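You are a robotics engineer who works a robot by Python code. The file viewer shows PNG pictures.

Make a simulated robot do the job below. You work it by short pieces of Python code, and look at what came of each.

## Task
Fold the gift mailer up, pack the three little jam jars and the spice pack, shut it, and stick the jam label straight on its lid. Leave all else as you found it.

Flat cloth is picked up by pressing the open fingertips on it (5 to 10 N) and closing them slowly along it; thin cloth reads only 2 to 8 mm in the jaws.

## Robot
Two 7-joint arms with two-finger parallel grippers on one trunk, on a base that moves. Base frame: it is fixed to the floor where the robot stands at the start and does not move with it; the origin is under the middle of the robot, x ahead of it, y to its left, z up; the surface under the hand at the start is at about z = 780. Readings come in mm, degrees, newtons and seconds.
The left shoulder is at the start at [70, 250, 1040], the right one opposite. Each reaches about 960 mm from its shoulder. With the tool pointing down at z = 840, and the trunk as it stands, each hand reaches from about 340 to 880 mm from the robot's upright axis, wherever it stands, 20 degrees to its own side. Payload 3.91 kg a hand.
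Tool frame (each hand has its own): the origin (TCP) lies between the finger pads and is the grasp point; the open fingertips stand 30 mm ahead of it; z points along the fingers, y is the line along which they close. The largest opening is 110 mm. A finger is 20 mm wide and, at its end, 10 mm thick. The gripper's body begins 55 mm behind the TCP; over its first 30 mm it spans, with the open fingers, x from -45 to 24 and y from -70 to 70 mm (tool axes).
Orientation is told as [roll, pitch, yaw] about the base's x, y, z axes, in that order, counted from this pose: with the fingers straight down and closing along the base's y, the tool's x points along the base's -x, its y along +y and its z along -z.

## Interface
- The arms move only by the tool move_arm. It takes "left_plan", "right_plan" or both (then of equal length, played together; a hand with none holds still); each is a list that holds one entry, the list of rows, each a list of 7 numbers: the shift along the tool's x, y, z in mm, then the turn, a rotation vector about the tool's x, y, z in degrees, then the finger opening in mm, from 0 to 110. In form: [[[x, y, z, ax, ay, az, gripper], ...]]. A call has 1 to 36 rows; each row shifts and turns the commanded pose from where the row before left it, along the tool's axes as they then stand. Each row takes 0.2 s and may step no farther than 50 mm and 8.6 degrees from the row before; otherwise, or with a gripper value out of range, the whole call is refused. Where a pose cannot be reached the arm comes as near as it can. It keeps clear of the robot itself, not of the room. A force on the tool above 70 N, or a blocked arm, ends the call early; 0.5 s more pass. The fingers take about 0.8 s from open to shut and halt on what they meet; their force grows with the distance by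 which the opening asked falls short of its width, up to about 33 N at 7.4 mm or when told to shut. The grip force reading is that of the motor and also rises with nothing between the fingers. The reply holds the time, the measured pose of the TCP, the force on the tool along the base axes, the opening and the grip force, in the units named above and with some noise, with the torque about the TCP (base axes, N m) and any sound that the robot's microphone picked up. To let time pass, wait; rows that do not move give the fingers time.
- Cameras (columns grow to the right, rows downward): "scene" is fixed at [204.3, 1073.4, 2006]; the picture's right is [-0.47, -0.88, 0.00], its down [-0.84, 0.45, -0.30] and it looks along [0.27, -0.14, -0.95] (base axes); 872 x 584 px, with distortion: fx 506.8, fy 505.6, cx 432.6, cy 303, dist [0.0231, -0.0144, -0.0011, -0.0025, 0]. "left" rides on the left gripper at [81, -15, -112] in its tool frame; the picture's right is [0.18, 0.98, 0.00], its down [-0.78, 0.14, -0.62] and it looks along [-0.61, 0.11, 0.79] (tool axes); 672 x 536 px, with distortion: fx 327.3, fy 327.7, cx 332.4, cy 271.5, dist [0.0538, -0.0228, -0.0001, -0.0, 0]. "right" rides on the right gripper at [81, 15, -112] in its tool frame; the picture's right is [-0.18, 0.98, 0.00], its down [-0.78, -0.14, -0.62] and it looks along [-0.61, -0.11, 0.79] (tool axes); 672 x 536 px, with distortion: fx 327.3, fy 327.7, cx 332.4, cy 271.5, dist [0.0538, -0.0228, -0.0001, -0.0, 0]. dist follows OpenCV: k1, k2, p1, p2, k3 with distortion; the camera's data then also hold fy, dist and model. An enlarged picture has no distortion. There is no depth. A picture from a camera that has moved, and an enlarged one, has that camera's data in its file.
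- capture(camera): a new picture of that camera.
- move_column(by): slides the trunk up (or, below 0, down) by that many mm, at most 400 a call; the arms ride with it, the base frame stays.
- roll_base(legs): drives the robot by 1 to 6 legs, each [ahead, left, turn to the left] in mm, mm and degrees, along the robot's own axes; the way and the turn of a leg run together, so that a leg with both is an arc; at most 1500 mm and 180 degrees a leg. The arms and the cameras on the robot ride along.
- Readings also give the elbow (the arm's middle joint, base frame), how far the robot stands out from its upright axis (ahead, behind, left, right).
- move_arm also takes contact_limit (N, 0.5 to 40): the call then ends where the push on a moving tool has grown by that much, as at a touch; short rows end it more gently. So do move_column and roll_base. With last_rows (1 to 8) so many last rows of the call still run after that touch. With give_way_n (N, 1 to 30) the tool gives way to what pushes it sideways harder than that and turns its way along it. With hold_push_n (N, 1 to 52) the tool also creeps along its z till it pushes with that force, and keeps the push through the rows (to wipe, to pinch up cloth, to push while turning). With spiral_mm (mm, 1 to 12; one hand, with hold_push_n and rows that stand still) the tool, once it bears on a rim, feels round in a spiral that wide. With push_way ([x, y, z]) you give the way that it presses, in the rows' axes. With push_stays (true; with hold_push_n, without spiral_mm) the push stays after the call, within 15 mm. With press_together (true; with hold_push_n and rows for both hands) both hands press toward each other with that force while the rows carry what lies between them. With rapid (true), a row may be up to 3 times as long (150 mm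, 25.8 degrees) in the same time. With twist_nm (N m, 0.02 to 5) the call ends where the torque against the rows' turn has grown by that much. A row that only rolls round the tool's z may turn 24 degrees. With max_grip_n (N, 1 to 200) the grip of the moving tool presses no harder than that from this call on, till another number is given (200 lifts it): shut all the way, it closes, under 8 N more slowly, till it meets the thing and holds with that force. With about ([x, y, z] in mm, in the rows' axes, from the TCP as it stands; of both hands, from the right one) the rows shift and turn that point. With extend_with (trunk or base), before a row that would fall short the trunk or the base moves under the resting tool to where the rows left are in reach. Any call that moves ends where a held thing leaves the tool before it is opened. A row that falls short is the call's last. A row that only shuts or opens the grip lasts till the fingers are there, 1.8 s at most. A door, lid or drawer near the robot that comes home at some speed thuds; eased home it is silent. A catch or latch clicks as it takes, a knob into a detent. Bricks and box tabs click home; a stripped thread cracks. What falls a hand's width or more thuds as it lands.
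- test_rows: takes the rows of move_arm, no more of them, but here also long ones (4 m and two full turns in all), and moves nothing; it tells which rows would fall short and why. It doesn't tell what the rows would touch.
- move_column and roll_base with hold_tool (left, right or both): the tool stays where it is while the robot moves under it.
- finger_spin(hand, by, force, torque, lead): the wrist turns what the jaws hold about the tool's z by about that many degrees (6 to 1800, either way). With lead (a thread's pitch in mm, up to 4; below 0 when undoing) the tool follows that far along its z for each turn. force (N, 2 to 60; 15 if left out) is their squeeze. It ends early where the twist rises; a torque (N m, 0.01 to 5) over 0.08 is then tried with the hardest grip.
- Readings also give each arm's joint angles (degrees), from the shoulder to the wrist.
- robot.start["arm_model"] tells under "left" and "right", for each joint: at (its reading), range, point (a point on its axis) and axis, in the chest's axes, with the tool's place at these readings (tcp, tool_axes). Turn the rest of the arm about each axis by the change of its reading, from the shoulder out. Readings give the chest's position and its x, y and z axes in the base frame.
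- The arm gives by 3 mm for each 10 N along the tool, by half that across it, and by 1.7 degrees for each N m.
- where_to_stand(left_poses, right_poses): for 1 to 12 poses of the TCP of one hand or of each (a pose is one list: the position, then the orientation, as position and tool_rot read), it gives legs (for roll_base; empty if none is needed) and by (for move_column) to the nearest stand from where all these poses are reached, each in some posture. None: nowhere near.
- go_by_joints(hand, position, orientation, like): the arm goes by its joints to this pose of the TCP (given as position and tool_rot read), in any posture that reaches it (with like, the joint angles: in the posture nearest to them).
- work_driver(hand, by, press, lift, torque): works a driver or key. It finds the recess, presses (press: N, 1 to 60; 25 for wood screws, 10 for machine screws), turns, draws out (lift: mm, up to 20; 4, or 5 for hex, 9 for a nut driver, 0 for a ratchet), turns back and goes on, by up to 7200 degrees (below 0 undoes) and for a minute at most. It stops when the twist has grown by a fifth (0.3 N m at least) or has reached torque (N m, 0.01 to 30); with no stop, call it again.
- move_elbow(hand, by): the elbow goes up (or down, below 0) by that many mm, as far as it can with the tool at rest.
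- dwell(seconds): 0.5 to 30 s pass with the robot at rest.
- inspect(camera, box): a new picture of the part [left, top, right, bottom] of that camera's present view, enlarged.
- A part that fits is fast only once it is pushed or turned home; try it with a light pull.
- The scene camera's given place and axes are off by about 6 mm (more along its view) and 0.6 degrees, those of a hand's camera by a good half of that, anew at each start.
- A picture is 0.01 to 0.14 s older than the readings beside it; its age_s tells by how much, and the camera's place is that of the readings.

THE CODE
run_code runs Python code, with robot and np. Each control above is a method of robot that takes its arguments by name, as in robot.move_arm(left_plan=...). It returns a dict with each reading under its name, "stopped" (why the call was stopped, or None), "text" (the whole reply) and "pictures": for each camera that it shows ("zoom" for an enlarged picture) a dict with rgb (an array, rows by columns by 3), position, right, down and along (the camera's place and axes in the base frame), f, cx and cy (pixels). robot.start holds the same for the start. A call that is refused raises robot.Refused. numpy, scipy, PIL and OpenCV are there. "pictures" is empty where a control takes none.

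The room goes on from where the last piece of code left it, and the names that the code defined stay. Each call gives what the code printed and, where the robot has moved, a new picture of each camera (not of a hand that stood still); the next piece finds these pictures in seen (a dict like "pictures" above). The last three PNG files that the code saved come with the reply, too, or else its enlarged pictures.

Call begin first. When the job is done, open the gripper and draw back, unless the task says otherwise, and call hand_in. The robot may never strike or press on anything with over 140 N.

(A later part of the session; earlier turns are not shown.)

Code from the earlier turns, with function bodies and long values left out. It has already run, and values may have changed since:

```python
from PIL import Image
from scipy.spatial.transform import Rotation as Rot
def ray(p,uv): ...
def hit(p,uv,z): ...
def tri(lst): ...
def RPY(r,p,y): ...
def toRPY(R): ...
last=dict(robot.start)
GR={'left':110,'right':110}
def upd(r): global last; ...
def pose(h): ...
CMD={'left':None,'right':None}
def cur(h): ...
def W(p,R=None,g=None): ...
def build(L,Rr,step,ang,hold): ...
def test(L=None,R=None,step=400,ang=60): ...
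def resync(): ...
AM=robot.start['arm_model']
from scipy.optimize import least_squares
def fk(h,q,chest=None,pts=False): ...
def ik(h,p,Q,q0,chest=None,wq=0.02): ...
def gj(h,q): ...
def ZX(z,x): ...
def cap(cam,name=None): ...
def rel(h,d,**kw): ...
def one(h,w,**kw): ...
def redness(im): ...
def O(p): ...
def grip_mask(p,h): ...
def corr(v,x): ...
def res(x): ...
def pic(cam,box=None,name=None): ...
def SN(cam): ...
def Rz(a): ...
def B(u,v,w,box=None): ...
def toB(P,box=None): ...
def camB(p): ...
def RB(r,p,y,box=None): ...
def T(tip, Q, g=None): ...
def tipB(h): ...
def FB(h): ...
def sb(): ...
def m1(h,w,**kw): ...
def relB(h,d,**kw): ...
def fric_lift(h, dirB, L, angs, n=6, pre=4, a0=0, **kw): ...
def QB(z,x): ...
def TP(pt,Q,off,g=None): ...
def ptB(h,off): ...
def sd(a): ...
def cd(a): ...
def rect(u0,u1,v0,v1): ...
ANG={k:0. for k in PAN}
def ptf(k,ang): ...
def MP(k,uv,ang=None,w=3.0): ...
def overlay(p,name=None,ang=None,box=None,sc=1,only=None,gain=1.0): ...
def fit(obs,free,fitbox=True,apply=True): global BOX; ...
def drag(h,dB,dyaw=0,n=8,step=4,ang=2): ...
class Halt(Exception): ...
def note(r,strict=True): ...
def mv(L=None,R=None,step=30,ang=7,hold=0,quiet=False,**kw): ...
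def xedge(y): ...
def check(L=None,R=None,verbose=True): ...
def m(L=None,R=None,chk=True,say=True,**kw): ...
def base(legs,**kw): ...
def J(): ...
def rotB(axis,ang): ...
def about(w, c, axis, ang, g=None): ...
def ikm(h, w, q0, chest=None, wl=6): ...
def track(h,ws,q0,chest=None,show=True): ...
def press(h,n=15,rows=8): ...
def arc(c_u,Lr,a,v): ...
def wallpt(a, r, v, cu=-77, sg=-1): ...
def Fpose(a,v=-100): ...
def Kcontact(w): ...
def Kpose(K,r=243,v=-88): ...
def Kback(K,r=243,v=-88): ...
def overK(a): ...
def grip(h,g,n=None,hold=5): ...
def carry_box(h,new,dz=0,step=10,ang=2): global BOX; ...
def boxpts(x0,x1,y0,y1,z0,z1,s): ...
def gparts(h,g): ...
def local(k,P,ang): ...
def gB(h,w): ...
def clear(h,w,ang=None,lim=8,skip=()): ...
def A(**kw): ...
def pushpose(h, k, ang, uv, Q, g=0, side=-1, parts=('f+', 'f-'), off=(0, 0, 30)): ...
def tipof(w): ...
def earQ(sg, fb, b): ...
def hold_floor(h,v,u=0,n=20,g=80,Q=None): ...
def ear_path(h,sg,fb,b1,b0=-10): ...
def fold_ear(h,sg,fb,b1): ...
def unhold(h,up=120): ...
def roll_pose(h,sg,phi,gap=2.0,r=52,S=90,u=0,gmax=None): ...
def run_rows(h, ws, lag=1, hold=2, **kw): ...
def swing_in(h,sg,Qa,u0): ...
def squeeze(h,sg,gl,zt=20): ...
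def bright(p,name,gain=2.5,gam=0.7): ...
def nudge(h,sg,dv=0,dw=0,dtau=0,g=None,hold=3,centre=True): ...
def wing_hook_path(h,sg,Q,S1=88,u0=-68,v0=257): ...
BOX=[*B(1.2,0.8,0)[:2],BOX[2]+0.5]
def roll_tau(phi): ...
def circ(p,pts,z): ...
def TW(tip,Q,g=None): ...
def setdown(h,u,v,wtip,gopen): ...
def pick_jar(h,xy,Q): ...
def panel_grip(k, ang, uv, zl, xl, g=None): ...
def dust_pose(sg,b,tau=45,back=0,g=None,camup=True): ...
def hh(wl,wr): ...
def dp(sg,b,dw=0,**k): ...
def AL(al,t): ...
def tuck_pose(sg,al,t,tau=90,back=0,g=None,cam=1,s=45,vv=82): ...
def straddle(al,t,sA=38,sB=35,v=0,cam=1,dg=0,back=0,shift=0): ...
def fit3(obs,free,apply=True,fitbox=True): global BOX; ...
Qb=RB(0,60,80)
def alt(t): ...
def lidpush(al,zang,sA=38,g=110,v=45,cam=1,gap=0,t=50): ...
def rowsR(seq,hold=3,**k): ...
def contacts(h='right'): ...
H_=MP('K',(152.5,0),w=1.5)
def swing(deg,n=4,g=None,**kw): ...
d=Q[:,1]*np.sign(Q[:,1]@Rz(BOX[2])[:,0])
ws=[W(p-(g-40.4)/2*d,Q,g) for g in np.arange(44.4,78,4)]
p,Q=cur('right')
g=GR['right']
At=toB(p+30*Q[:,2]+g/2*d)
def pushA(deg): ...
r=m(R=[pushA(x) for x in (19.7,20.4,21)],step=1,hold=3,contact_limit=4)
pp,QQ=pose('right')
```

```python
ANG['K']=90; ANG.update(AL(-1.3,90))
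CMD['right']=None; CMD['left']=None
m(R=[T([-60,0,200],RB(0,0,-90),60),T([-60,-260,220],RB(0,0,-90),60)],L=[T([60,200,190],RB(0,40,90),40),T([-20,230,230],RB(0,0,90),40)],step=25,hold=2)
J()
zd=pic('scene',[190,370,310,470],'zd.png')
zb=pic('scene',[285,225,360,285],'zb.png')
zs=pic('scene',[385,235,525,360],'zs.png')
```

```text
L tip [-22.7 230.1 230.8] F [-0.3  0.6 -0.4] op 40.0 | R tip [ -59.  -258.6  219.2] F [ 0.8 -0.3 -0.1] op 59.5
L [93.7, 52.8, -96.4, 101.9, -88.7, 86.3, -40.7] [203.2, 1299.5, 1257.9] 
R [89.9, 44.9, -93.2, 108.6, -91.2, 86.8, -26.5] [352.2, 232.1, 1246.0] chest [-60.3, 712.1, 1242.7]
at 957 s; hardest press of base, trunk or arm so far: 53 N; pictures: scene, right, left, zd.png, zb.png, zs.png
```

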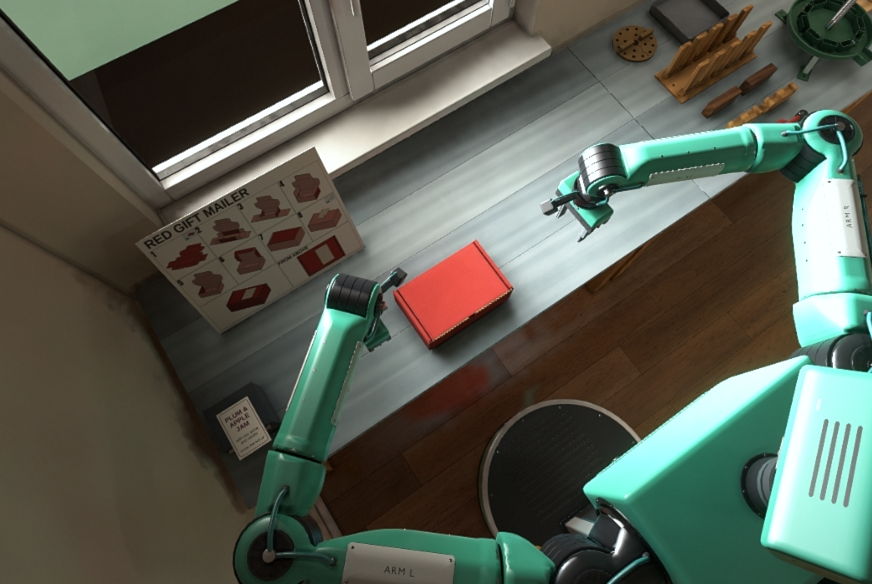

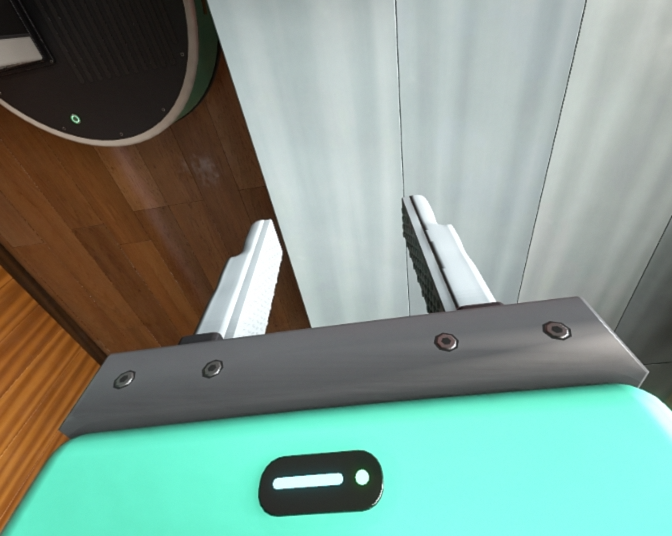

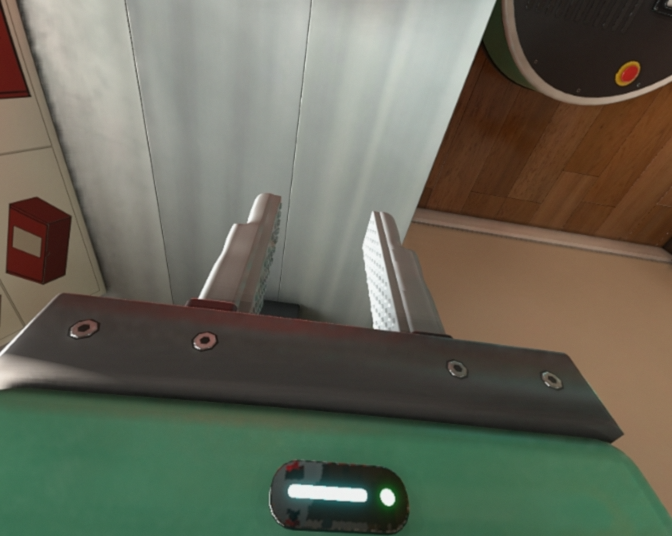

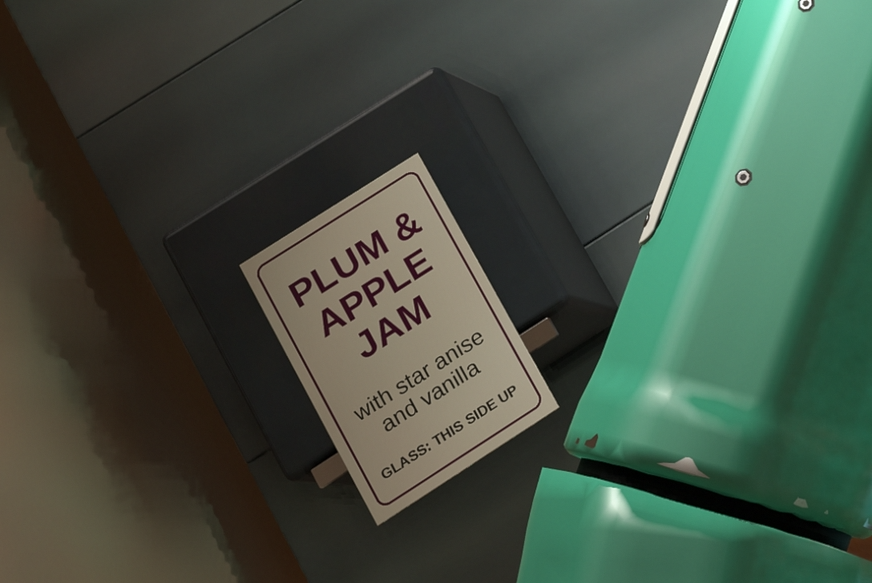

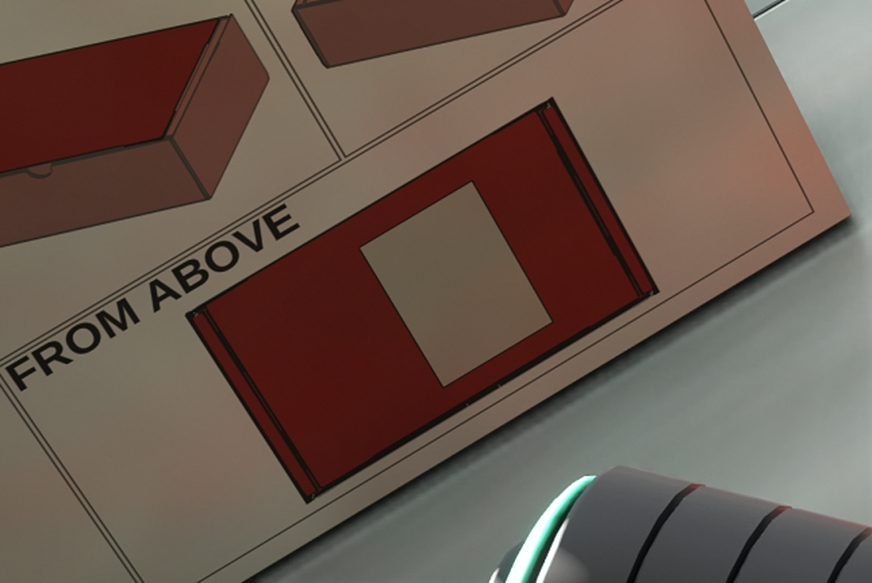

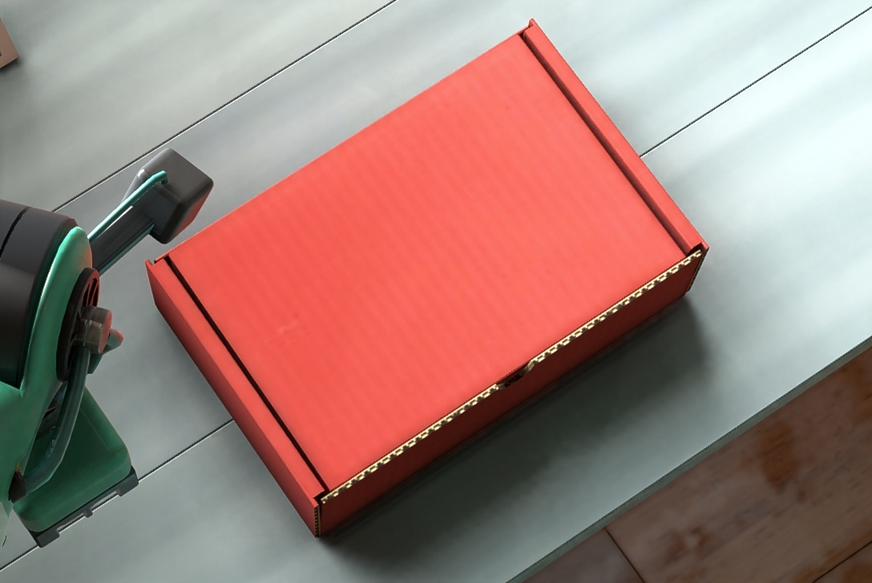

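```python
import cv2
Hh=cv2.getPerspectiveTransform(np.float32([(186,314),(553,98),(659,293),(306,503)]),np.float32([(78.5,123.5),(78.5,-123.5),(-78.5,-123.5),(-78.5,123.5)]))
print(cv2.perspectiveTransform(np.float32([[(360,248),(472,181),(552,322),(445,387),(468,404),(499,386)]]),Hh))
fit3([(zs,'Sl',(78.5,198,0),(146,262)),(zs,'Sr',(78.5,-198,0),(532,19)),(zs,'Sr',(-78.5,-198,0),(709,247)),(zs,'F',(-153,119,1.5),(322,498)),(zs,'F',(-153,-119,1.5),(703,251)),(zs,'floor',(-77,122,0),(317,537)),(zs,'lid',(152.5,111,0),(169,255)),(zs,'lid',(152.5,-111,0),(519,34))],['K','F'])
for px in [(419,153),(240,264),(377,525),(559,408),(548,318),(557,335),(312,470),(321,488),(437,68),(165,238)]: print(px,hit(zd,px,859))
CMD['left']=None
Qv=RPY(25,0,10)
w=TW([430,1230,960],Qv,40); print(Qv[:,2]); 
track('left',[w],last['left_joint angles'])
w=TW([430,1230,960],RPY(10,0,10),40); track('left',[w],last['left_joint angles'])
```

```text
[[[ 57.1  17.7]
  [ 57.7 -58.5]
  [-56.8 -58.5]
  [-57.7  16.5]
  [-76.9   9.9]
  [-77.1 -11.7]]]
box [538.1 837.    5.9] {'K': 91.5, 'F': 89.6} res [0.1 0.7 0.1 1.2 1.1 0.3 0.8 0.6]
(419, 153) [ 533.3 1369.2  859. ]
(240, 264) [ 526.3 1445.3  859. ]
(377, 525) [ 412.2 1434.6  859. ]
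(559, 408) [ 419.2 1358.5  859. ]
(548, 318) [ 451.9 1349.4  859. ]
(557, 335) [ 444.5 1348.8  859. ]
(312, 470) [ 442.2 1448.7  859. ]
(321, 488) [ 434.5 1448.1  859. ]
(437, 68) [ 560.7 1350.7  859. ]
(165, 238) [ 549.1 1467.1  859. ]
[-0.1  0.4 -0.9]
[  98.   62. -113.  105. -107.   92. -132.] err 0.0 elbow [ 147. 1330. 1264.]
[  94.   69. -104.  103.  -99.   85. -141.] err 0.0 elbow [ 107. 1346. 1249.]
at 957 s; hardest press of base, trunk or arm so far: 53 N; pictures: none, as the robot has not moved
```

```python
m(L=[TW([470,1150,990],RPY(0,0,50),40),TW([430,1230,930],RPY(15,0,15),40)],step=25,hold=2); J(); print(last['stands out'])
pl=pic('left',name='l.png')
```

```text
L tip [-65.4 400.8 148.4] F [ 0.2 -0.5 -0.2] op 40.0 | R tip [ -60.1 -259.1  219.4] F [ 0.2 -0.7 -0.4] op 59.5
L [87.9, 65.8, -102.9, 101.7, -104.7, 86.3, -132.8] [124.7, 1340.2, 1238.4] 
R [89.6, 44.9, -93.4, 108.5, -91.6, 86.4, -26.5] [350.1, 234.7, 1247.6] chest [-61.9, 713.7, 1249.2]
[611.0, 290.0, 684.0, 589.0]
at 960 s; hardest press of base, trunk or arm so far: 53 N; pictures: scene, left, l.png
```

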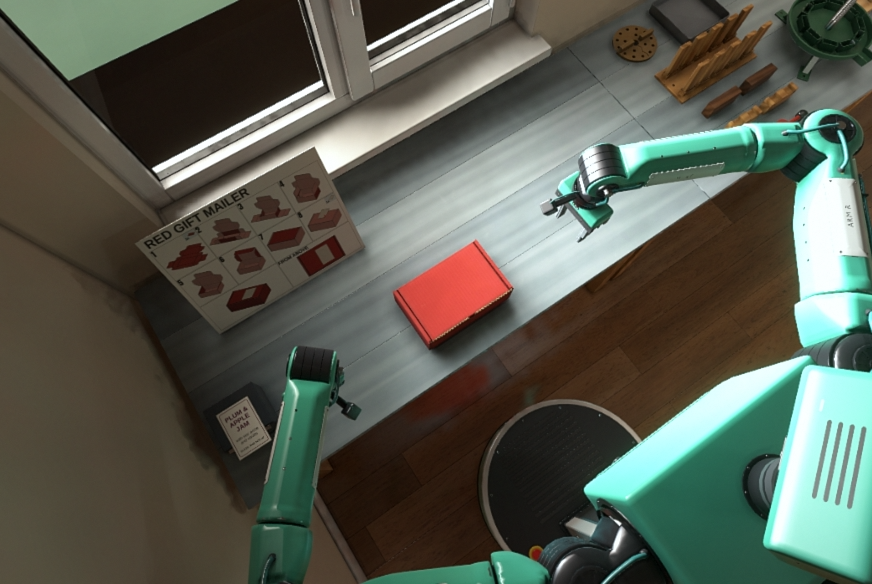

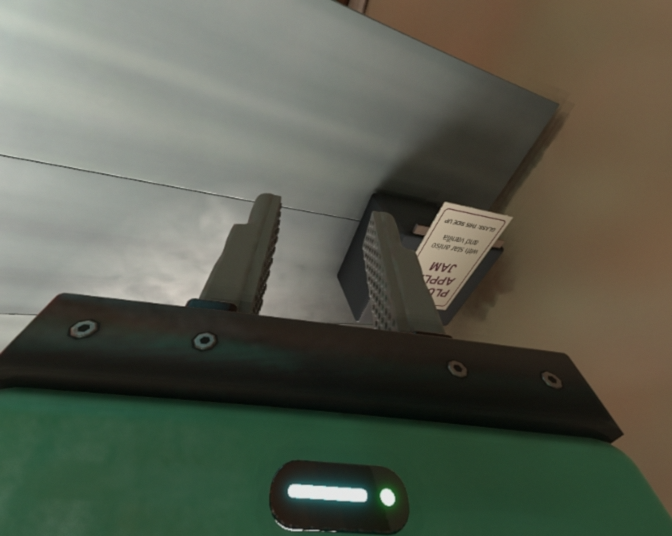

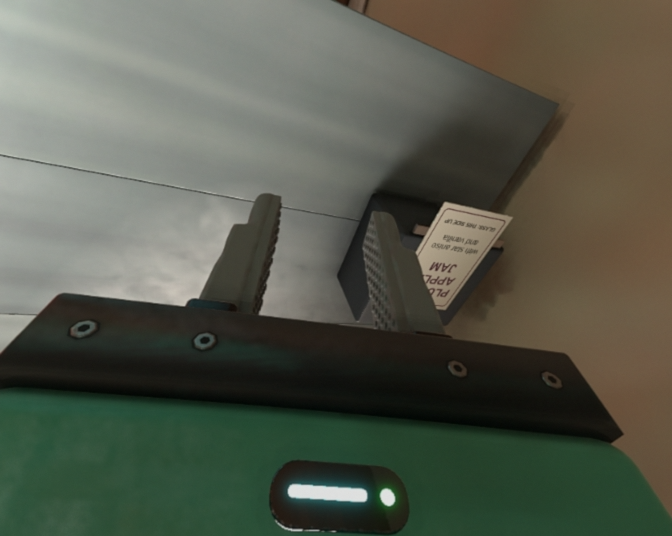

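```python
grip('left',0,hold=5)
z1=pic('left',[340,170,540,330],'z1.png'); bright(z1,'z1b.png') if False else None
Image.fromarray(np.clip(z1['rgb']*1.7,0,255).astype(np.uint8)).save('z1.png')
```

```text
L tip [-65.4 400.4 148.6] F [ 0.2 -0.4  0.6] op 0.0 | R tip [ -60.  -259.3  219.3] F [-0.5 -0.2 -0.4] op 59.5
  grip 0.0 19.3
at 963 s; hardest press of base, trunk or arm so far: 53 N; pictures: scene, left, z1.png
```

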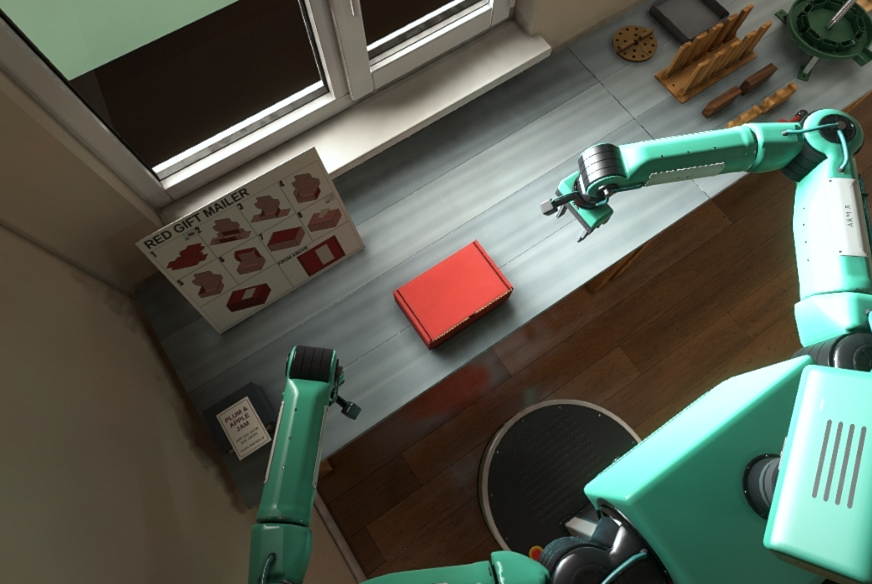

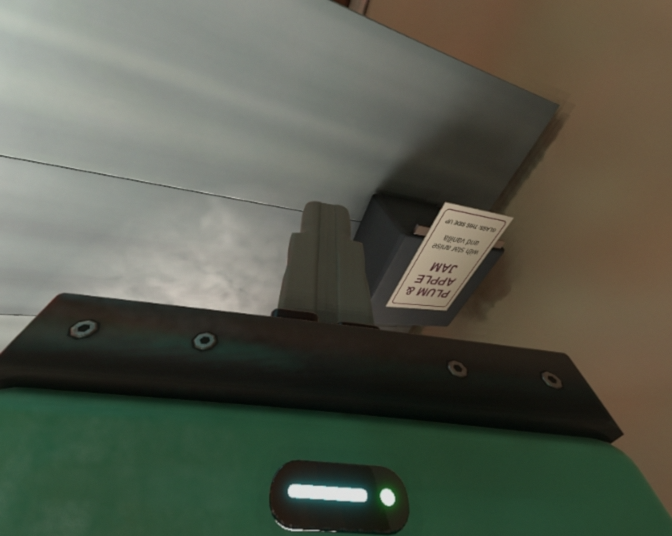

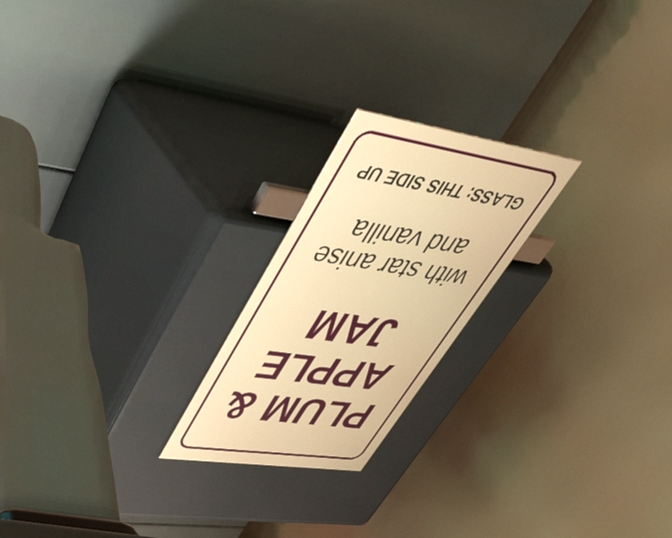

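```python
pairs={'BR':((559,408),(358,109)),'BL':((377,525),(581,161)),'TR':((419,153),(159,458)),'TL':((240,264),(359,471)),'barR_front':((557,335),(269,183)),'barR_back':((548,318),(256,212)),'barL_front':((321,488),(555,241)),'bodyTL':((165,238),(364,523)),'bodyBRtop':((571,296),(215,210)),'bodyBRbot':((615,308),(118,80))}
LP={}
for k,(a,b) in pairs.items():
    try: o=tri([(zd,a),(z1,b)])
    except TypeError: o=tri(zd,a,z1,b)
    LP[k]=o; print(k,o)
```

```text
BR (array([ 421.8, 1359.5,  854.4]), [1.7178171344907405, 1.7178171344909479])
BL (array([ 414.2, 1435.7,  855.4]), [1.3635336885910352, 1.3635336885909828])
TR (array([ 535.1, 1367.7,  859.7]), [2.3837476087224583, 2.3837476087224165])
TL (array([ 528.6, 1444.7,  858.1]), [2.2506861065252672, 2.2506861065251385])
barR_front (array([ 447.1, 1349.7,  853.5]), [1.532914066760244, 1.5329140667602141])
barR_back (array([ 454.4, 1349.7,  855.6]), [1.8054944880332726, 1.805494488033155])
barL_front (array([ 437. , 1449.1,  855.4]), [1.7864068678491225, 1.7864068678490055])
bodyTL (array([ 551.8, 1466.9,  856.7]), [2.2524840691996975, 2.252484069199746])
bodyBRtop (array([ 457.8, 1339. ,  854.4]), [1.5064206799312463, 1.5064206799312405])
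bodyBRbot (array([ 460.5, 1342.9,  776.6]), [0.2844335534619785, 0.28443355346218047])
at 963 s; hardest press of base, trunk or arm so far: 53 N; pictures: none, as the robot has not moved
```

```python
LY=5.1; LN=np.array([417.3,1397.2,856.0])
def labQ(yaw,p,dl,cam=-1):
    # pad plane pitched by p about the label's short axis; fingers turned by dl within it; camera to the right (-1) or left (+1)
    e1=np.array([cd(p),0,-sd(p)]); e2=np.array([0,1.,0])
    z=cd(dl)*e1+sd(dl)*e2; x=cam*(-sd(dl)*e1+cd(dl)*e2)
    return Rz(yaw)@ZX(z,x)
def pickpose(p,dl,depth=17,dz=0,g=None,dx=0):
    return TW(LN+Rz(LY)@np.array([depth+dx,0,dz]),labQ(LY,p,dl),g)
def placepose(p,dl,dz=14,g=None):
    return T([-57+17+2,-20.6,77+dz],labQ(BOX[2],p,dl),g)
print(toRPY(pickpose(15,0)[1]),AM['left']['range'])
print(last['chest position'],last['chest axes'])
```

```text
[-75.    0.   95.1] [[-66.0, 170.0], [-23.0, 147.0], [-147.0, 147.0], [2.0, 144.0], [-164.0, 164.0], [-115.0, 115.0], [-172.0, 172.0]]
[-61.8, 713.7, 1249.2] [[0.995, 0.0996, -0.0038], [-0.0996, 0.995, -0.0007], [0.0037, 0.001, 1.0]]
at 963 s; hardest press of base, trunk or arm so far: 53 N; pictures: none, as the robot has not moved
```

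```python
rng=np.random.default_rng(0)
rgL=np.array(AM['left']['range'])
def chest_at(x,y,hd,z): return (np.array([x+4*cd(hd),y+4*sd(hd),z]),Rz(hd))
def margin(q,rg=rgL): return np.minimum(q-rg[:,0],rg[:,1]-q)
seeds=[[60,40,-60,100,-100,40,-100],[40,30,-50,100,100,-40,60],[20,20,-20,90,-120,30,0],[20,20,-20,90,0,-40,-120],[10,15,0,100,0,-30,100]]
def sols(w,ch,h='left'):
    o=[]
    for s in seeds:
        q,e=ikm(h,w,s,ch)
        if e<1.5 and not any(np.abs(q-x[0]).max()<15 for x in o): o.append((q,fk(h,q,ch,True)[2][3]))
    return o
for name,pf in (('pick',pickpose),('place',placepose)):
  for (bx,by,bz) in ((-66,713,1245),(-66,713,1100),(-220,713,1150),(-200,450,1150),(-100,450,1150)):
    if name=='pick' and by<700: continue
    for dl in (0,25):
        S_=sols(pf(18,dl),chest_at(bx,by,5.8,bz))
        print(name,(bx,by,bz),dl,[(list(np.round(q).astype(int)),list(np.round(e).astype(int))) for q,e in S_].__repr__().replace('np.int64','').replace('(','').replace(')',''))
```

```text
pick (-66, 713, 1245) 0 [[30, 84, -77, 89, -84, -29, -99], [-26, 1365, 1195], [-17, 44, 19, 89, 93, -20, 40], [-114, 1240, 968], [-14, 37, 24, 89, -94, 27, -140], [-103, 1210, 938], [-6, 81, -36, 89, -89, -23, -99], [-52, 1359, 1168], [-5, 24, 36, 89, 74, -43, 36], [-55, 1141, 887]]
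pick (-66, 713, 1245) 25 [[-3, 12, 35, 98, -155, 30, -112], [-30, 1059, 856], [-1, 10, 37, 98, 27, -31, 63], [-20, 1048, 854], [-7, 19, 28, 98, -164, 26, -93], [-64, 1105, 872], [3, 76, -42, 98, -35, -46, -155], [-40, 1352, 1135], [-10, 25, 23, 98, 7, -25, 103], [-84, 1139, 890]]
pick (-66, 713, 1100) 0 [[-12, 40, 35, 103, -111, 43, -115], [-92, 1230, 806], [-11, 40, 35, 103, 68, -43, 64], [-89, 1227, 804], [-31, 60, 29, 103, -107, 19, -100], [-138, 1309, 928], [9, 101, -49, 103, -73, -23, -101], [-58, 1362, 1162]]
pick (-66, 713, 1100) 25 [[0, 21, 34, 113, -161, 49, -97], [-18, 1120, 731], [2, 18, 36, 113, 20, -51, 78], [-2, 1104, 725], [-7, 30, 29, 113, -164, 46, -81], [-62, 1175, 761], [2, 94, -36, 113, -18, -47, -158], [-46, 1367, 1121], [-7, 31, 28, 113, 16, -45, 100], [-65, 1179, 764]]
pick (-220, 713, 1150) 0 [[19, 65, -27, 79, -115, 9, -87], [-136, 1332, 990], [14, 57, -11, 79, 70, -17, 77], [-137, 1307, 942], [28, 70, -42, 79, -144, 4, -51], [-129, 1345, 1025], [39, 73, -59, 79, -38, -4, -151], [-120, 1352, 1053], [14, 38, 14, 79, 63, -36, 59], [-103, 1226, 853]]
pick (-220, 713, 1150) 25 [[18, 18, 22, 87, 7, -38, 85], [-51, 1115, 800], [54, 70, -79, 87, -12, -42, -172], [-82, 1347, 1063], [15, 27, 13, 87, 3, -37, 102], [-81, 1166, 816]]
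place (-66, 713, 1245) 0 [[9, 14, -49, 110, 137, 62, -29], [46, 1054, 861], [50, 26, -97, 110, -25, -87, -172], [243, 1152, 1007], [-9, -11, -24, 110, -44, -39, 120], [-56, 878, 857]]
place (-66, 713, 1245) 25 [[75, 3, -124, 98, -164, 114, 38], [360, 1012, 1132], [1, -10, -38, 98, 107, 70, -31], [14, 889, 855], [51, 12, -96, 98, -19, -113, -172], [276, 1063, 995], [2, -9, -39, 98, -72, -71, 149], [17, 894, 854]]
place (-66, 713, 1100) 0 [[103, 11, -131, 124, -164, 95, 44], [359, 1070, 1175], [9, 0, -38, 124, -35, -72, 123], [62, 964, 709], [71, 26, -100, 124, -5, -99, -172], [309, 1159, 980]]
place (-66, 713, 1100) 25 [[96, 2, -123, 112, -144, 115, 42], [376, 1006, 1136], [26, 1, -56, 112, -51, -102, 141], [167, 981, 748], [96, 2, -123, 112, 36, -115, -138], [376, 1006, 1136], [10, -13, -41, 112, -66, -82, 129], [73, 874, 723]]
place (-220, 713, 1150) 0 [[101, 5, -138, 96, -164, 72, 45], [216, 1031, 1211], [24, 0, -35, 96, -30, -58, 132], [7, 973, 794], [70, 21, -97, 96, -4, -76, -172], [168, 1129, 1023]]
place (-220, 713, 1150) 25 [[81, 5, -112, 82, -164, 98, 20], [216, 1021, 1085], [43, 2, -60, 82, -35, -91, 159], [106, 993, 867], [71, 8, -98, 82, 1, -100, -172], [196, 1038, 1017], [27, -13, -34, 82, -59, -74, 143], [26, 886, 814]]
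place (-200, 450, 1150) 0 [[15, 11, -4, 104, 4, -47, 99], [-39, 794, 778], [68, 54, -94, 104, -9, -51, -172], [44, 1039, 1056]]
place (-200, 450, 1150) 25 [[100, 28, -140, 100, -164, 81, 37], [181, 917, 1198], [24, 19, -27, 100, -32, -68, 139], [4, 841, 810], [71, 42, -97, 100, -3, -84, -172], [113, 984, 1047], [18, -4, -4, 100, -40, -53, 116], [-12, 690, 777]]
place (-100, 450, 1150) 0 [[2, 3, 6, 121, 9, -52, 86], [-21, 734, 753], [59, 64, -90, 121, -15, -58, -172], [76, 1069, 1051], [2, 15, -2, 121, 5, -50, 102], [-32, 811, 766]]
place (-100, 450, 1150) 25 [[6, 7, -12, 117, -37, -62, 122], [2, 754, 758], [65, 49, -96, 117, -9, -94, -172], [162, 1019, 1032]]
at 963 s; hardest press of base, trunk or arm so far: 53 N; pictures: none, as the robot has not moved
```

```python
from scipy.spatial.transform import Slerp
rgR=np.array(AM['right']['range'])
def pickpose(p,dl,cam=-1,depth=17,dz=0,g=None,dx=0): return TW(LN+Rz(LY)@np.array([depth+dx,0,dz]),labQ(LY,p,dl,cam),g)
def placepose(p,dl,cam=-1,dz=14,g=None): return T([-57+17+2,-20.6,77+dz],labQ(BOX[2],p,dl,cam),g)
def interp(w0,w1,n):
    sl=Slerp([0,1],Rot.from_matrix([w0[1],w1[1]])); return [W(w0[0]+(w1[0]-w0[0])*s,sl(s).as_matrix()) for s in np.linspace(0,1,n+1)[1:]]
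def trk(h,q,w0,w1,c0,c1,n=6):
    em=0
    for s,w in zip(np.linspace(0,1,n+1)[1:],interp(w0,w1,n)):
        c=np.array(c0)*(1-s)+np.array(c1)*s; q,e=ikm(h,w,q,chest_at(*c)); em=max(em,e)
    return q,em,fk(h,q,chest_at(*c1),True)[2][3]
c0=(-66,713,5.8,1245)
for cam,dl in ((-1,0),(-1,-10),(1,15)):
    wp=pickpose(18,dl,cam)
    q,e,el=trk('left',np.array(last['left_joint angles']),W(*pose('left')),wp,c0,c0,8); print('pick',cam,dl,q.round(),round(e),el.round())
    q2,e,el=trk('left',q,wp,pickpose(40,dl,cam,dz=60,dx=20),c0,c0,3); print(' peel',q2.round(),round(e),el.round())
    for c1 in ((-150,450,5.8,1245),(-100,400,15,1245),(-100,500,0,1245),(-200,600,5.8,1245),(-66,713,5.8,1245)):
        q3,e,el=trk('left',q,wp,placepose(20,dl,cam),c0,c1,6)
        wr=T([40,-20,77],RB(0,0,-90)); qr,er,elr=trk('right',np.array(last['right_joint angles']),W(*pose('right')),wr,c0,c1,3)
        print('   ',c1,q3.round(),round(e),el.round(),'| R',qr.round(),round(er))
```

```text
pick -1 0 [  67.   83. -118.   89.  -81.  -34.  -98.] 0 [  -6. 1366. 1213.]
 peel [ 112.   87. -147.   93.   -6.   -3. -172.] 20 [ -27. 1368. 1243.]
    (-150, 450, 5.8, 1245) [  73.   52. -116.  104.  -21.  -56. -151.] 0 [ 112. 1030. 1162.] | R [  74.  -23.  -90.   26. -104.   57.  -39.] 100
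    (-100, 400, 15, 1245) [  74.   49. -118.  103.  -24.  -50. -151.] 0 [  86. 1006. 1163.] | R [  75.  -23.  -90.   21. -101.   63.  -36.] 68
    (-100, 500, 0, 1245) [  67.   58. -114.  116.  -23.  -68. -153.] 0 [ 177. 1078. 1149.] | R [  73.  -23.  -90.   35. -106.   63.  -36.] 77
    (-200, 600, 5.8, 1245) [  76.   30. -118.   96.   -9.  -67. -152.] 0 [ 167. 1073. 1151.] | R [ 76. -23. -90.   9. -98.  66. -57.] 50
    (-66, 713, 5.8, 1245) [  68.   21. -116.  111.  -11.  -93. -156.] 0 [ 312. 1130. 1096.] | R [ 78.   5. -98.  64. -97.  77. -29.] 0
pick -1 -10 [ -17.   50.   15.   82.  -58.   28. -163.] 0 [-105. 1269.  996.]
 peel [ -15.   80.   -2.   88.  -71.   25. -118.] 0 [ -60. 1359. 1171.]
    (-150, 450, 5.8, 1245) [   5.    9.    5.  102. -151.   39. -107.] 0 [-58. 772. 854.] | R [  74.  -23.  -90.   26. -104.   57.  -39.] 100
    (-100, 400, 15, 1245) [   6.   16.   -5.  101. -144.   37. -106.] 0 [-62. 777. 865.] | R [  75.  -23.  -90.   21. -101.   63.  -36.] 68
    (-100, 500, 0, 1245) [  -6.   -1.   13.  115. -154.   42. -112.] 0 [-52. 749. 846.] | R [  73.  -23.  -90.   35. -106.   63.  -36.] 77
    (-200, 600, 5.8, 1245) [  11.  -23.   13.   96. -164.   40. -129.] 4 [-50. 713. 886.] | R [ 76. -23. -90.   9. -98.  66. -57.] 50
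    (-66, 713, 5.8, 1245) [  60.   30. -107.  113.  -21.  -78. -163.] 0 [ 264. 1180. 1062.] | R [ 78.   5. -98.  64. -97.  77. -29.] 0
pick 1 15 [ 106.   80. -147.   98. -164.   28. -172.] 87 [  21. 1366. 1253.]
 peel [ 110.   78. -147.  100. -164.   37. -172.] 65 [  36. 1363. 1265.]
    (-150, 450, 5.8, 1245) [  96.   26. -147.  101. -164.   76. -134.] 83 [ 242.  904. 1266.] | R [  74.  -23.  -90.   26. -104.   57.  -39.] 100
    (-100, 400, 15, 1245) [  97.   22. -147.  102. -164.   73. -137.] 83 [ 231.  888. 1274.] | R [  75.  -23.  -90.   21. -101.   63.  -36.] 68
    (-100, 500, 0, 1245) [  94.   29. -147.  113. -164.   91. -130.] 85 [ 326.  933. 1254.] | R [  73.  -23.  -90.   35. -106.   63.  -36.] 77
    (-200, 600, 5.8, 1245) [  90.   10. -142.   91. -163.   79. -134.] 82 [ 233.  953. 1235.] | R [ 76. -23. -90.   9. -98.  66. -57.] 50
    (-66, 713, 5.8, 1245) [  88.   -3. -139.  104. -154.  101. -127.] 86 [ 378.  976. 1218.] | R [ 78.   5. -98.  64. -97.  77. -29.] 0
at 963 s; hardest press of base, trunk or arm so far: 53 N; pictures: none, as the robot has not moved
```

```python
CMD['left']=None
def seqL(dl,pp=32):
    app=[TW([400,1260,960],RPY(-35,0,60),26),TW([365,1350,900],labQ(LY,25,dl+8)),pickpose(12,dl,dx=-45,dz=12),pickpose(12,dl,dz=2)]
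    peel=[pickpose(20,dl,dz=25,dx=3),pickpose(pp,dl,dz=62,dx=18),pickpose(pp,dl,dz=110,dx=10)]
    car=[TW([430,1100,970],labQ(LY,25,dl)),placepose(25,dl,dz=100),placepose(20,dl,dz=14)]
    return app,peel,car
for dl in (0,-8,10):
    app,peel,car=seqL(dl)
    print(dl,check(L=app),check(L=app+peel),check(L=app+peel+car))
```

```text
Traceback (most recent call last):
  File "code153", line 9, in <module>
    print(dl,check(L=app),check(L=app+peel),check(L=app+peel+car))
             ~~~~~^^^^^^^
  File "code38", line 10, in check
    r=robot.test_rows(**{h+'_plan':[torows(cur(h),ps[h],gs[h])] for h in ps})
                                    ~~~~~~^^^^^^^^^^^^^^^^^^^^
  File "code5", line 11, in torows
    for (q,Q),g in zip(ps,gs):
        ^^^^^
ValueError: too many values to unpack (expected 2)
at 963 s; hardest press of base, trunk or arm so far: 53 N; pictures: none, as the robot has not moved
```

```python
def interp(a,b,n):
    (p0,Ra),(p1,Rb)=a[:2],b[:2]
    rv=Rot.from_matrix(Ra.T@Rb).as_rotvec()
    return [(p0+(p1-p0)*k/n, Ra@Rot.from_rotvec(rv*k/n).as_matrix()) for k in range(1,n+1)]
for dl in (0,-8,10):
    app,peel,car=seqL(dl)
    print(dl,check(L=app),check(L=app+peel),check(L=app+peel+car))
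```

```text
TEST(22 rows): left hand would fall short: row 18, 19, 20, 21, 22 (row 18: joint 1, 2 at its end (1 is at the shoulder); short by 68.0 mm and 0.0 degrees; another posture of the arm reaches the last pose; with extend_with the robot looks for a place from which the rows are in reach)
0 True True False
TEST(22 rows): left hand would fall short: row 18, 19, 20, 21, 22 (row 18: the arm would meet the robot's body; short by 56.0 mm and 0.0 degrees; another posture of the arm reaches the last pose; with extend_with the robot looks for a place from which the rows are in reach)
-8 True True False
TEST(22 rows): left hand would fall short: row 15, 16, 17, 18, 19, 20, 21, 22 (row 15: joint 5 at its end (1 is at the shoulder); short by 17.0 mm and 1.0 degrees; another posture of the arm reaches the last pose; with extend_with the robot looks for a place from which the rows are in reach)
10 True True False
at 963 s; hardest press of base, trunk or arm so far: 53 N; pictures: scene
```

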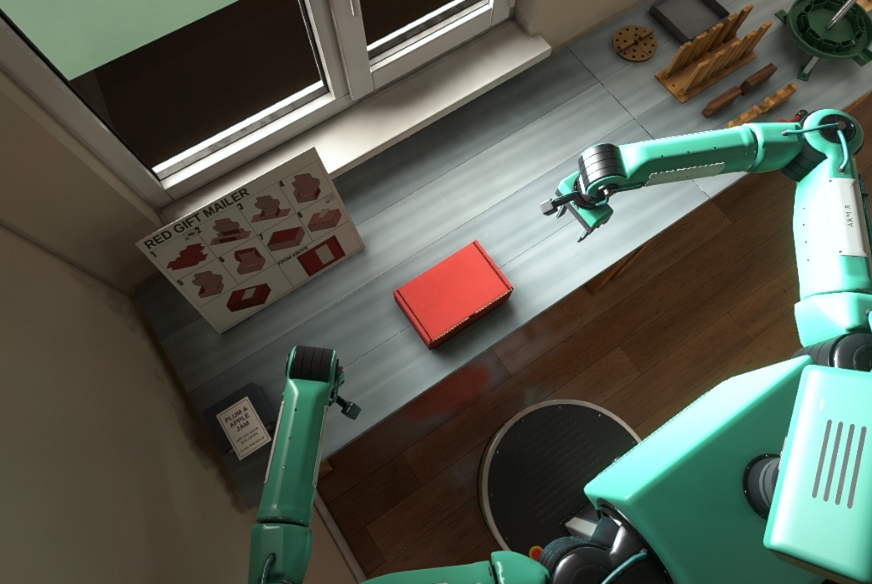

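```python
app,peel,car=seqL(0)
m(L=app[:2],step=25,hold=2); J(); print(last['stands out'])
CMD['left']=None
m(L=[app[2]],step=15,hold=2); J(); print(last['stands out'])
pl=pic('left',name='l.png')
zd=pic('scene',[190,370,330,490],'zd.png')
```

```text
L tip [-118.1  530.5  119. ] F [ 1.1 -0.3  0.4] op 25.8 | R tip [ -60.4 -259.   219.3] F [-0.5 -0.6 -0.3] op 59.5
L [-28.3, 34.8, 30.9, 112.2, -133.9, 32.2, -97.2] [-183.4, 1191.8, 956.0] 
R [89.5, 44.7, -93.5, 108.3, -91.6, 86.3, -26.6] [350.1, 234.7, 1247.6] chest [-62.6, 712.6, 1248.6]
[609.0, 290.0, 627.0, 588.0]
  L tip [-90.7 570.   85.8] F [ 0.3 -0.4 -0.8] op 25.8 | R tip [ -60.6 -259.4  219.8] F [-0.7 -0.5  0.7] op 59.5
L [-40.2, 69.7, 5.9, 93.8, -107.5, -21.7, -93.4] [-134.4, 1332.3, 1125.6] 
R [90.0, 44.8, -92.9, 108.4, -91.0, 87.1, -26.6] [351.6, 233.3, 1239.8] chest [-61.9, 713.7, 1239.7]
[610.0, 290.0, 703.0, 588.0]
at 971 s; hardest press of base, trunk or arm so far: 53 N; pictures: scene, left, l.png, zd.png
```

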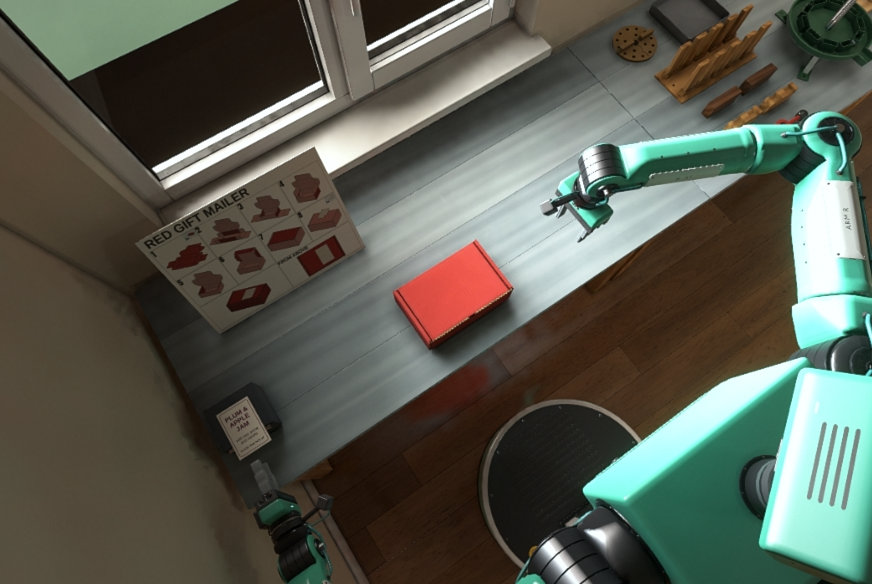

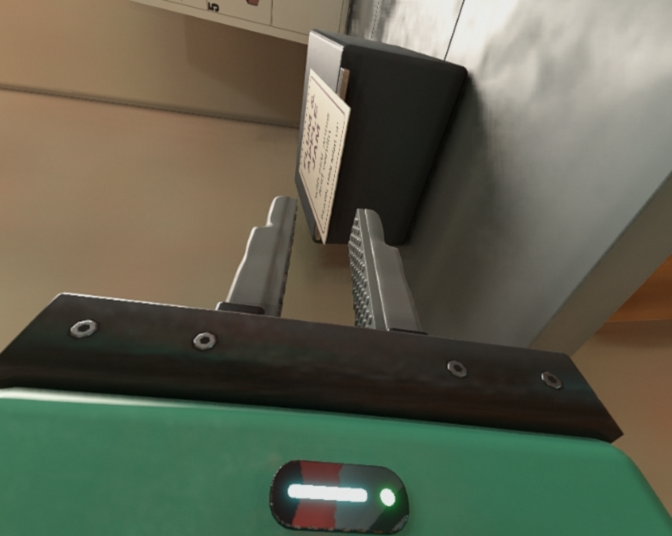

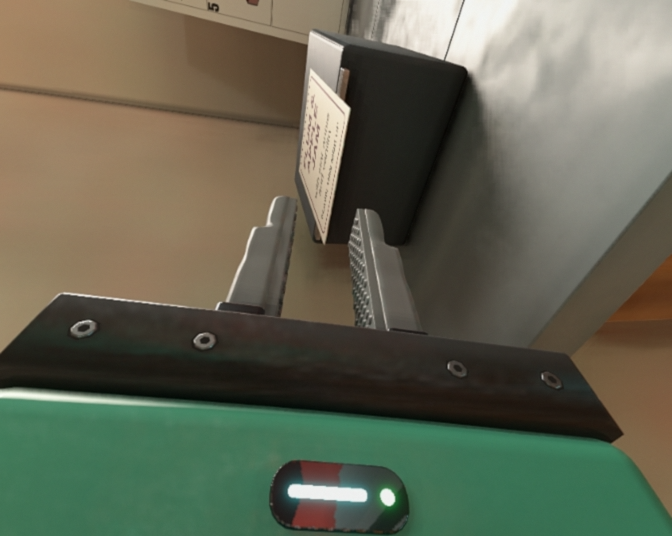

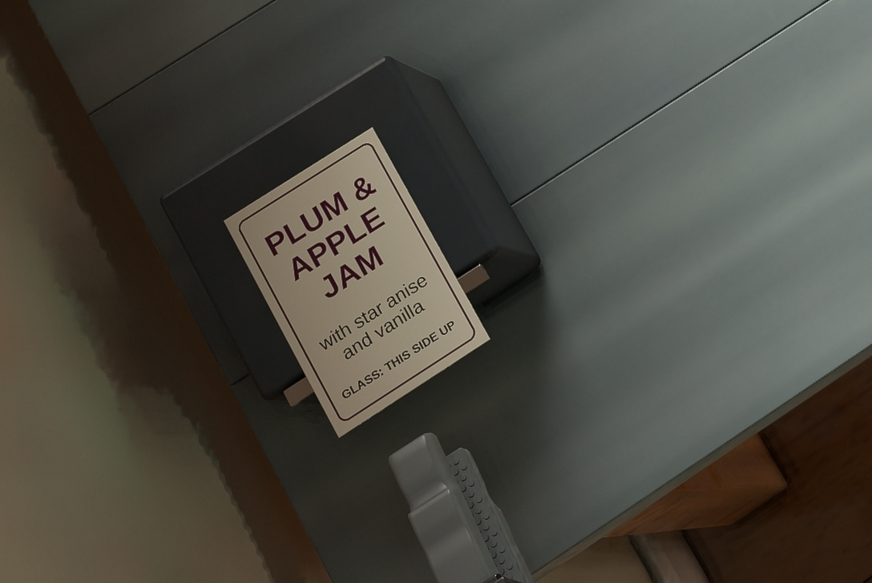

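```python
z1=pic('left',[260,40,420,260],'z1.png')
r=upd(robot.move_elbow(hand='left',by=120)); note(r); J(); print(last['stands out'])
CMD['left']=None
print(check(L=app[3:]+peel+car))
```

```text
! left hand out of reach, approached as far as the arm can: row 1
  L tip [-90.6 570.   85.8] F [-0.3  0.4 -0.6] op 25.8 | R tip [ -60.8 -259.4  219.8] F [-0.6 -0.2 -0.1] op 59.5
Traceback (most recent call last):
  File "code157", line 2, in <module>
    r=upd(robot.move_elbow(hand='left',by=120)); note(r); J(); print(last['stands out'])
                                                 ~~~~^^^
  File "code35", line 9, in note
    sb(); raise Halt(txt[:200])
          ^^^^^^^^^^^^^^^^^^^^^
Halt: left hand out of reach, approached as far as the arm can: row 1
at 974 s; hardest press of base, trunk or arm so far: 53 N; pictures: scene, z1.png
```

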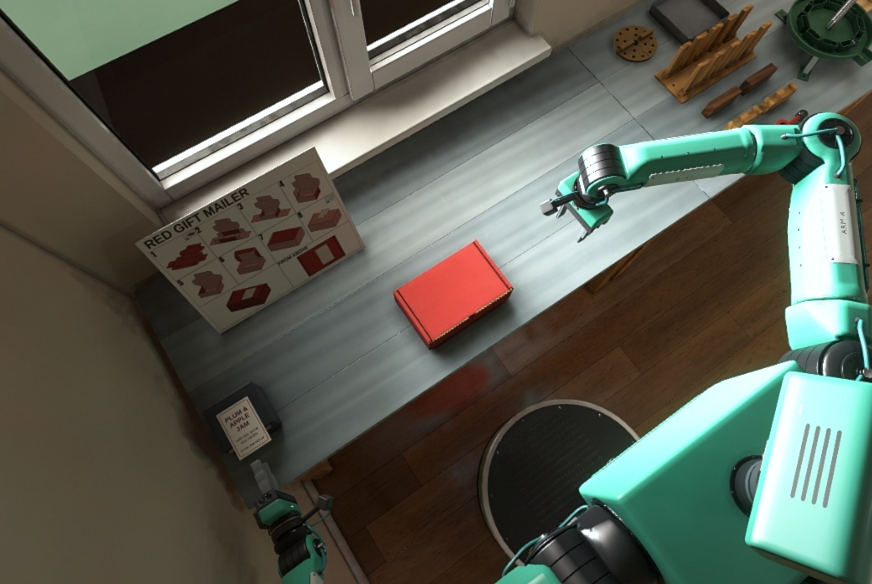

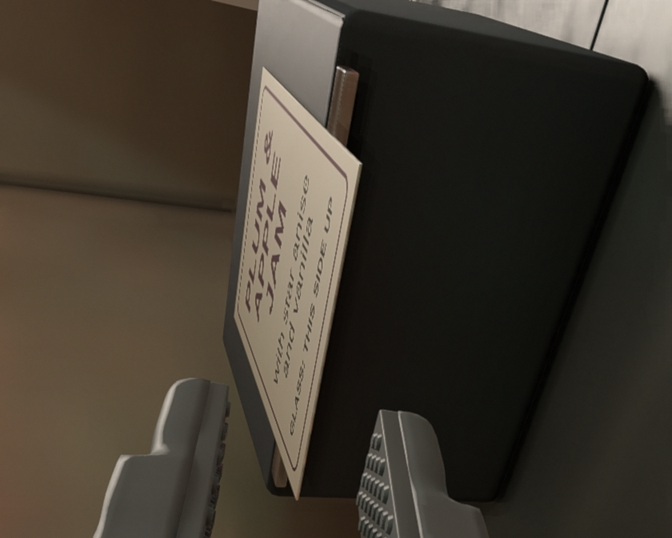

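```python
J(); print(last['stands out'],last['trunk travel left (down, up)'])
for k,(a,b) in {'BR':((490,340),(361,163)),'BL':((339,438),(298,499)),'TR':((373,127),(263,67)),'TL':((224,219),(235,320)),'barR_front':((488,278),(357,72))}.items(): print(k,tri([(zd,a),(z1,b)]))
CMD['left']=None
print(check(L=app[3:]+peel+car))
```

```text
L [-25.6, 92.0, -28.9, 96.5, -83.0, -43.2, -98.0] [-45.2, 1368.6, 1220.1] 
R [93.9, 44.8, -94.6, 108.5, -88.1, 87.2, -26.7] [351.0, 230.0, 1239.3] chest [-62.8, 713.0, 1219.2]
[609.0, 290.0, 710.0, 589.0] [-676.0, 264.0]
BR (array([ 421. , 1355.6,  853.5]), [4.339131028240548, 4.339131028240722])
BL (array([ 414.9, 1434. ,  852.1]), [3.1912835631565875, 3.191283563156492])
TR (array([ 535.4, 1366.5,  854.4]), [3.9323192343262483, 3.9323192343262923])
TL (array([ 529.4, 1444.6,  853.2]), [2.7238681804886884, 2.72386818048819])
barR_front (array([ 447.2, 1346.1,  850.7]), [4.586783896519592, 4.586783896519606])
TEST(26 rows): left hand would fall short: row 19, 20, 21, 22, 23, 24, 25, 26 (row 19: joint 1, 2 at its end (1 is at the shoulder); short by 27.0 mm and 0.0 degrees; another posture of the arm reaches the last pose; with extend_with the robot looks for a place from which the rows are in reach)
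False
at 974 s; hardest press of base, trunk or arm so far: 53 N; pictures: scene
```

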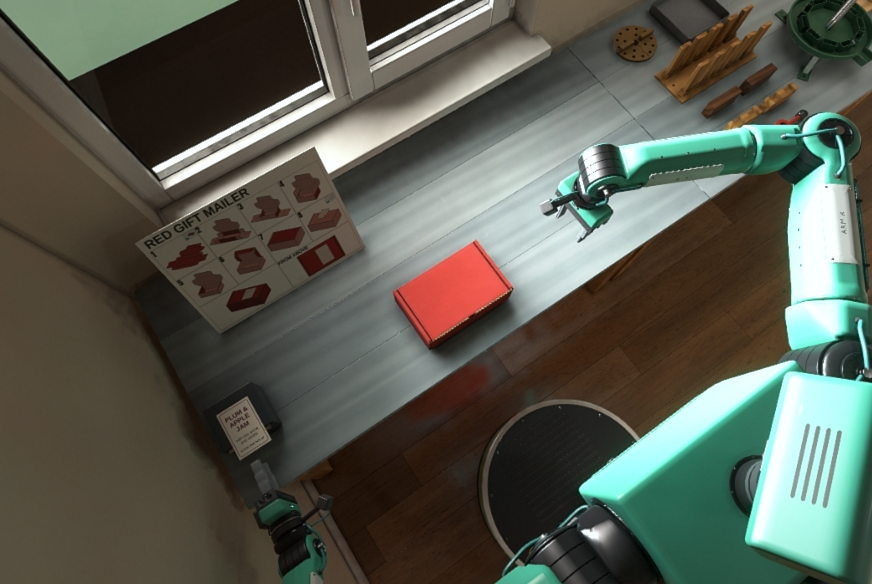

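```python
z1=pic('left',[260,40,420,260],'z1.png')
LAB={'BR':(0,-38.1),'BL':(0,38.1),'TR':(114.3,-38.1),'TL':(114.3,38.1)}
def labfit(obs,x0,tilt=True):
    def f(x):
        R=Rot.from_euler('xyz',[x[4],x[5],x[3]],degrees=True).as_matrix(); o=[]
        for p,k,px in obs:
            P=x[:3]+R@np.array([*LAB[k],0]); o+=list(np.cross(P-p['position'],ray(p,px)))
        return np.r_[o,(0.05 if tilt else 10)*x[4:]]
    s=least_squares(f,x0); print('near-edge middle',s.x[:3],'yaw,roll,pitch',s.x[3:],'res',np.linalg.norm(s.fun[:-2].reshape(-1,3),axis=1)); return s.x
Image.fromarray(z1['rgb']).resize((1344,1076),Image.BICUBIC).save('z1.png')
```

```text
at 974 s; hardest press of base, trunk or arm so far: 53 N; pictures: z1.png
```

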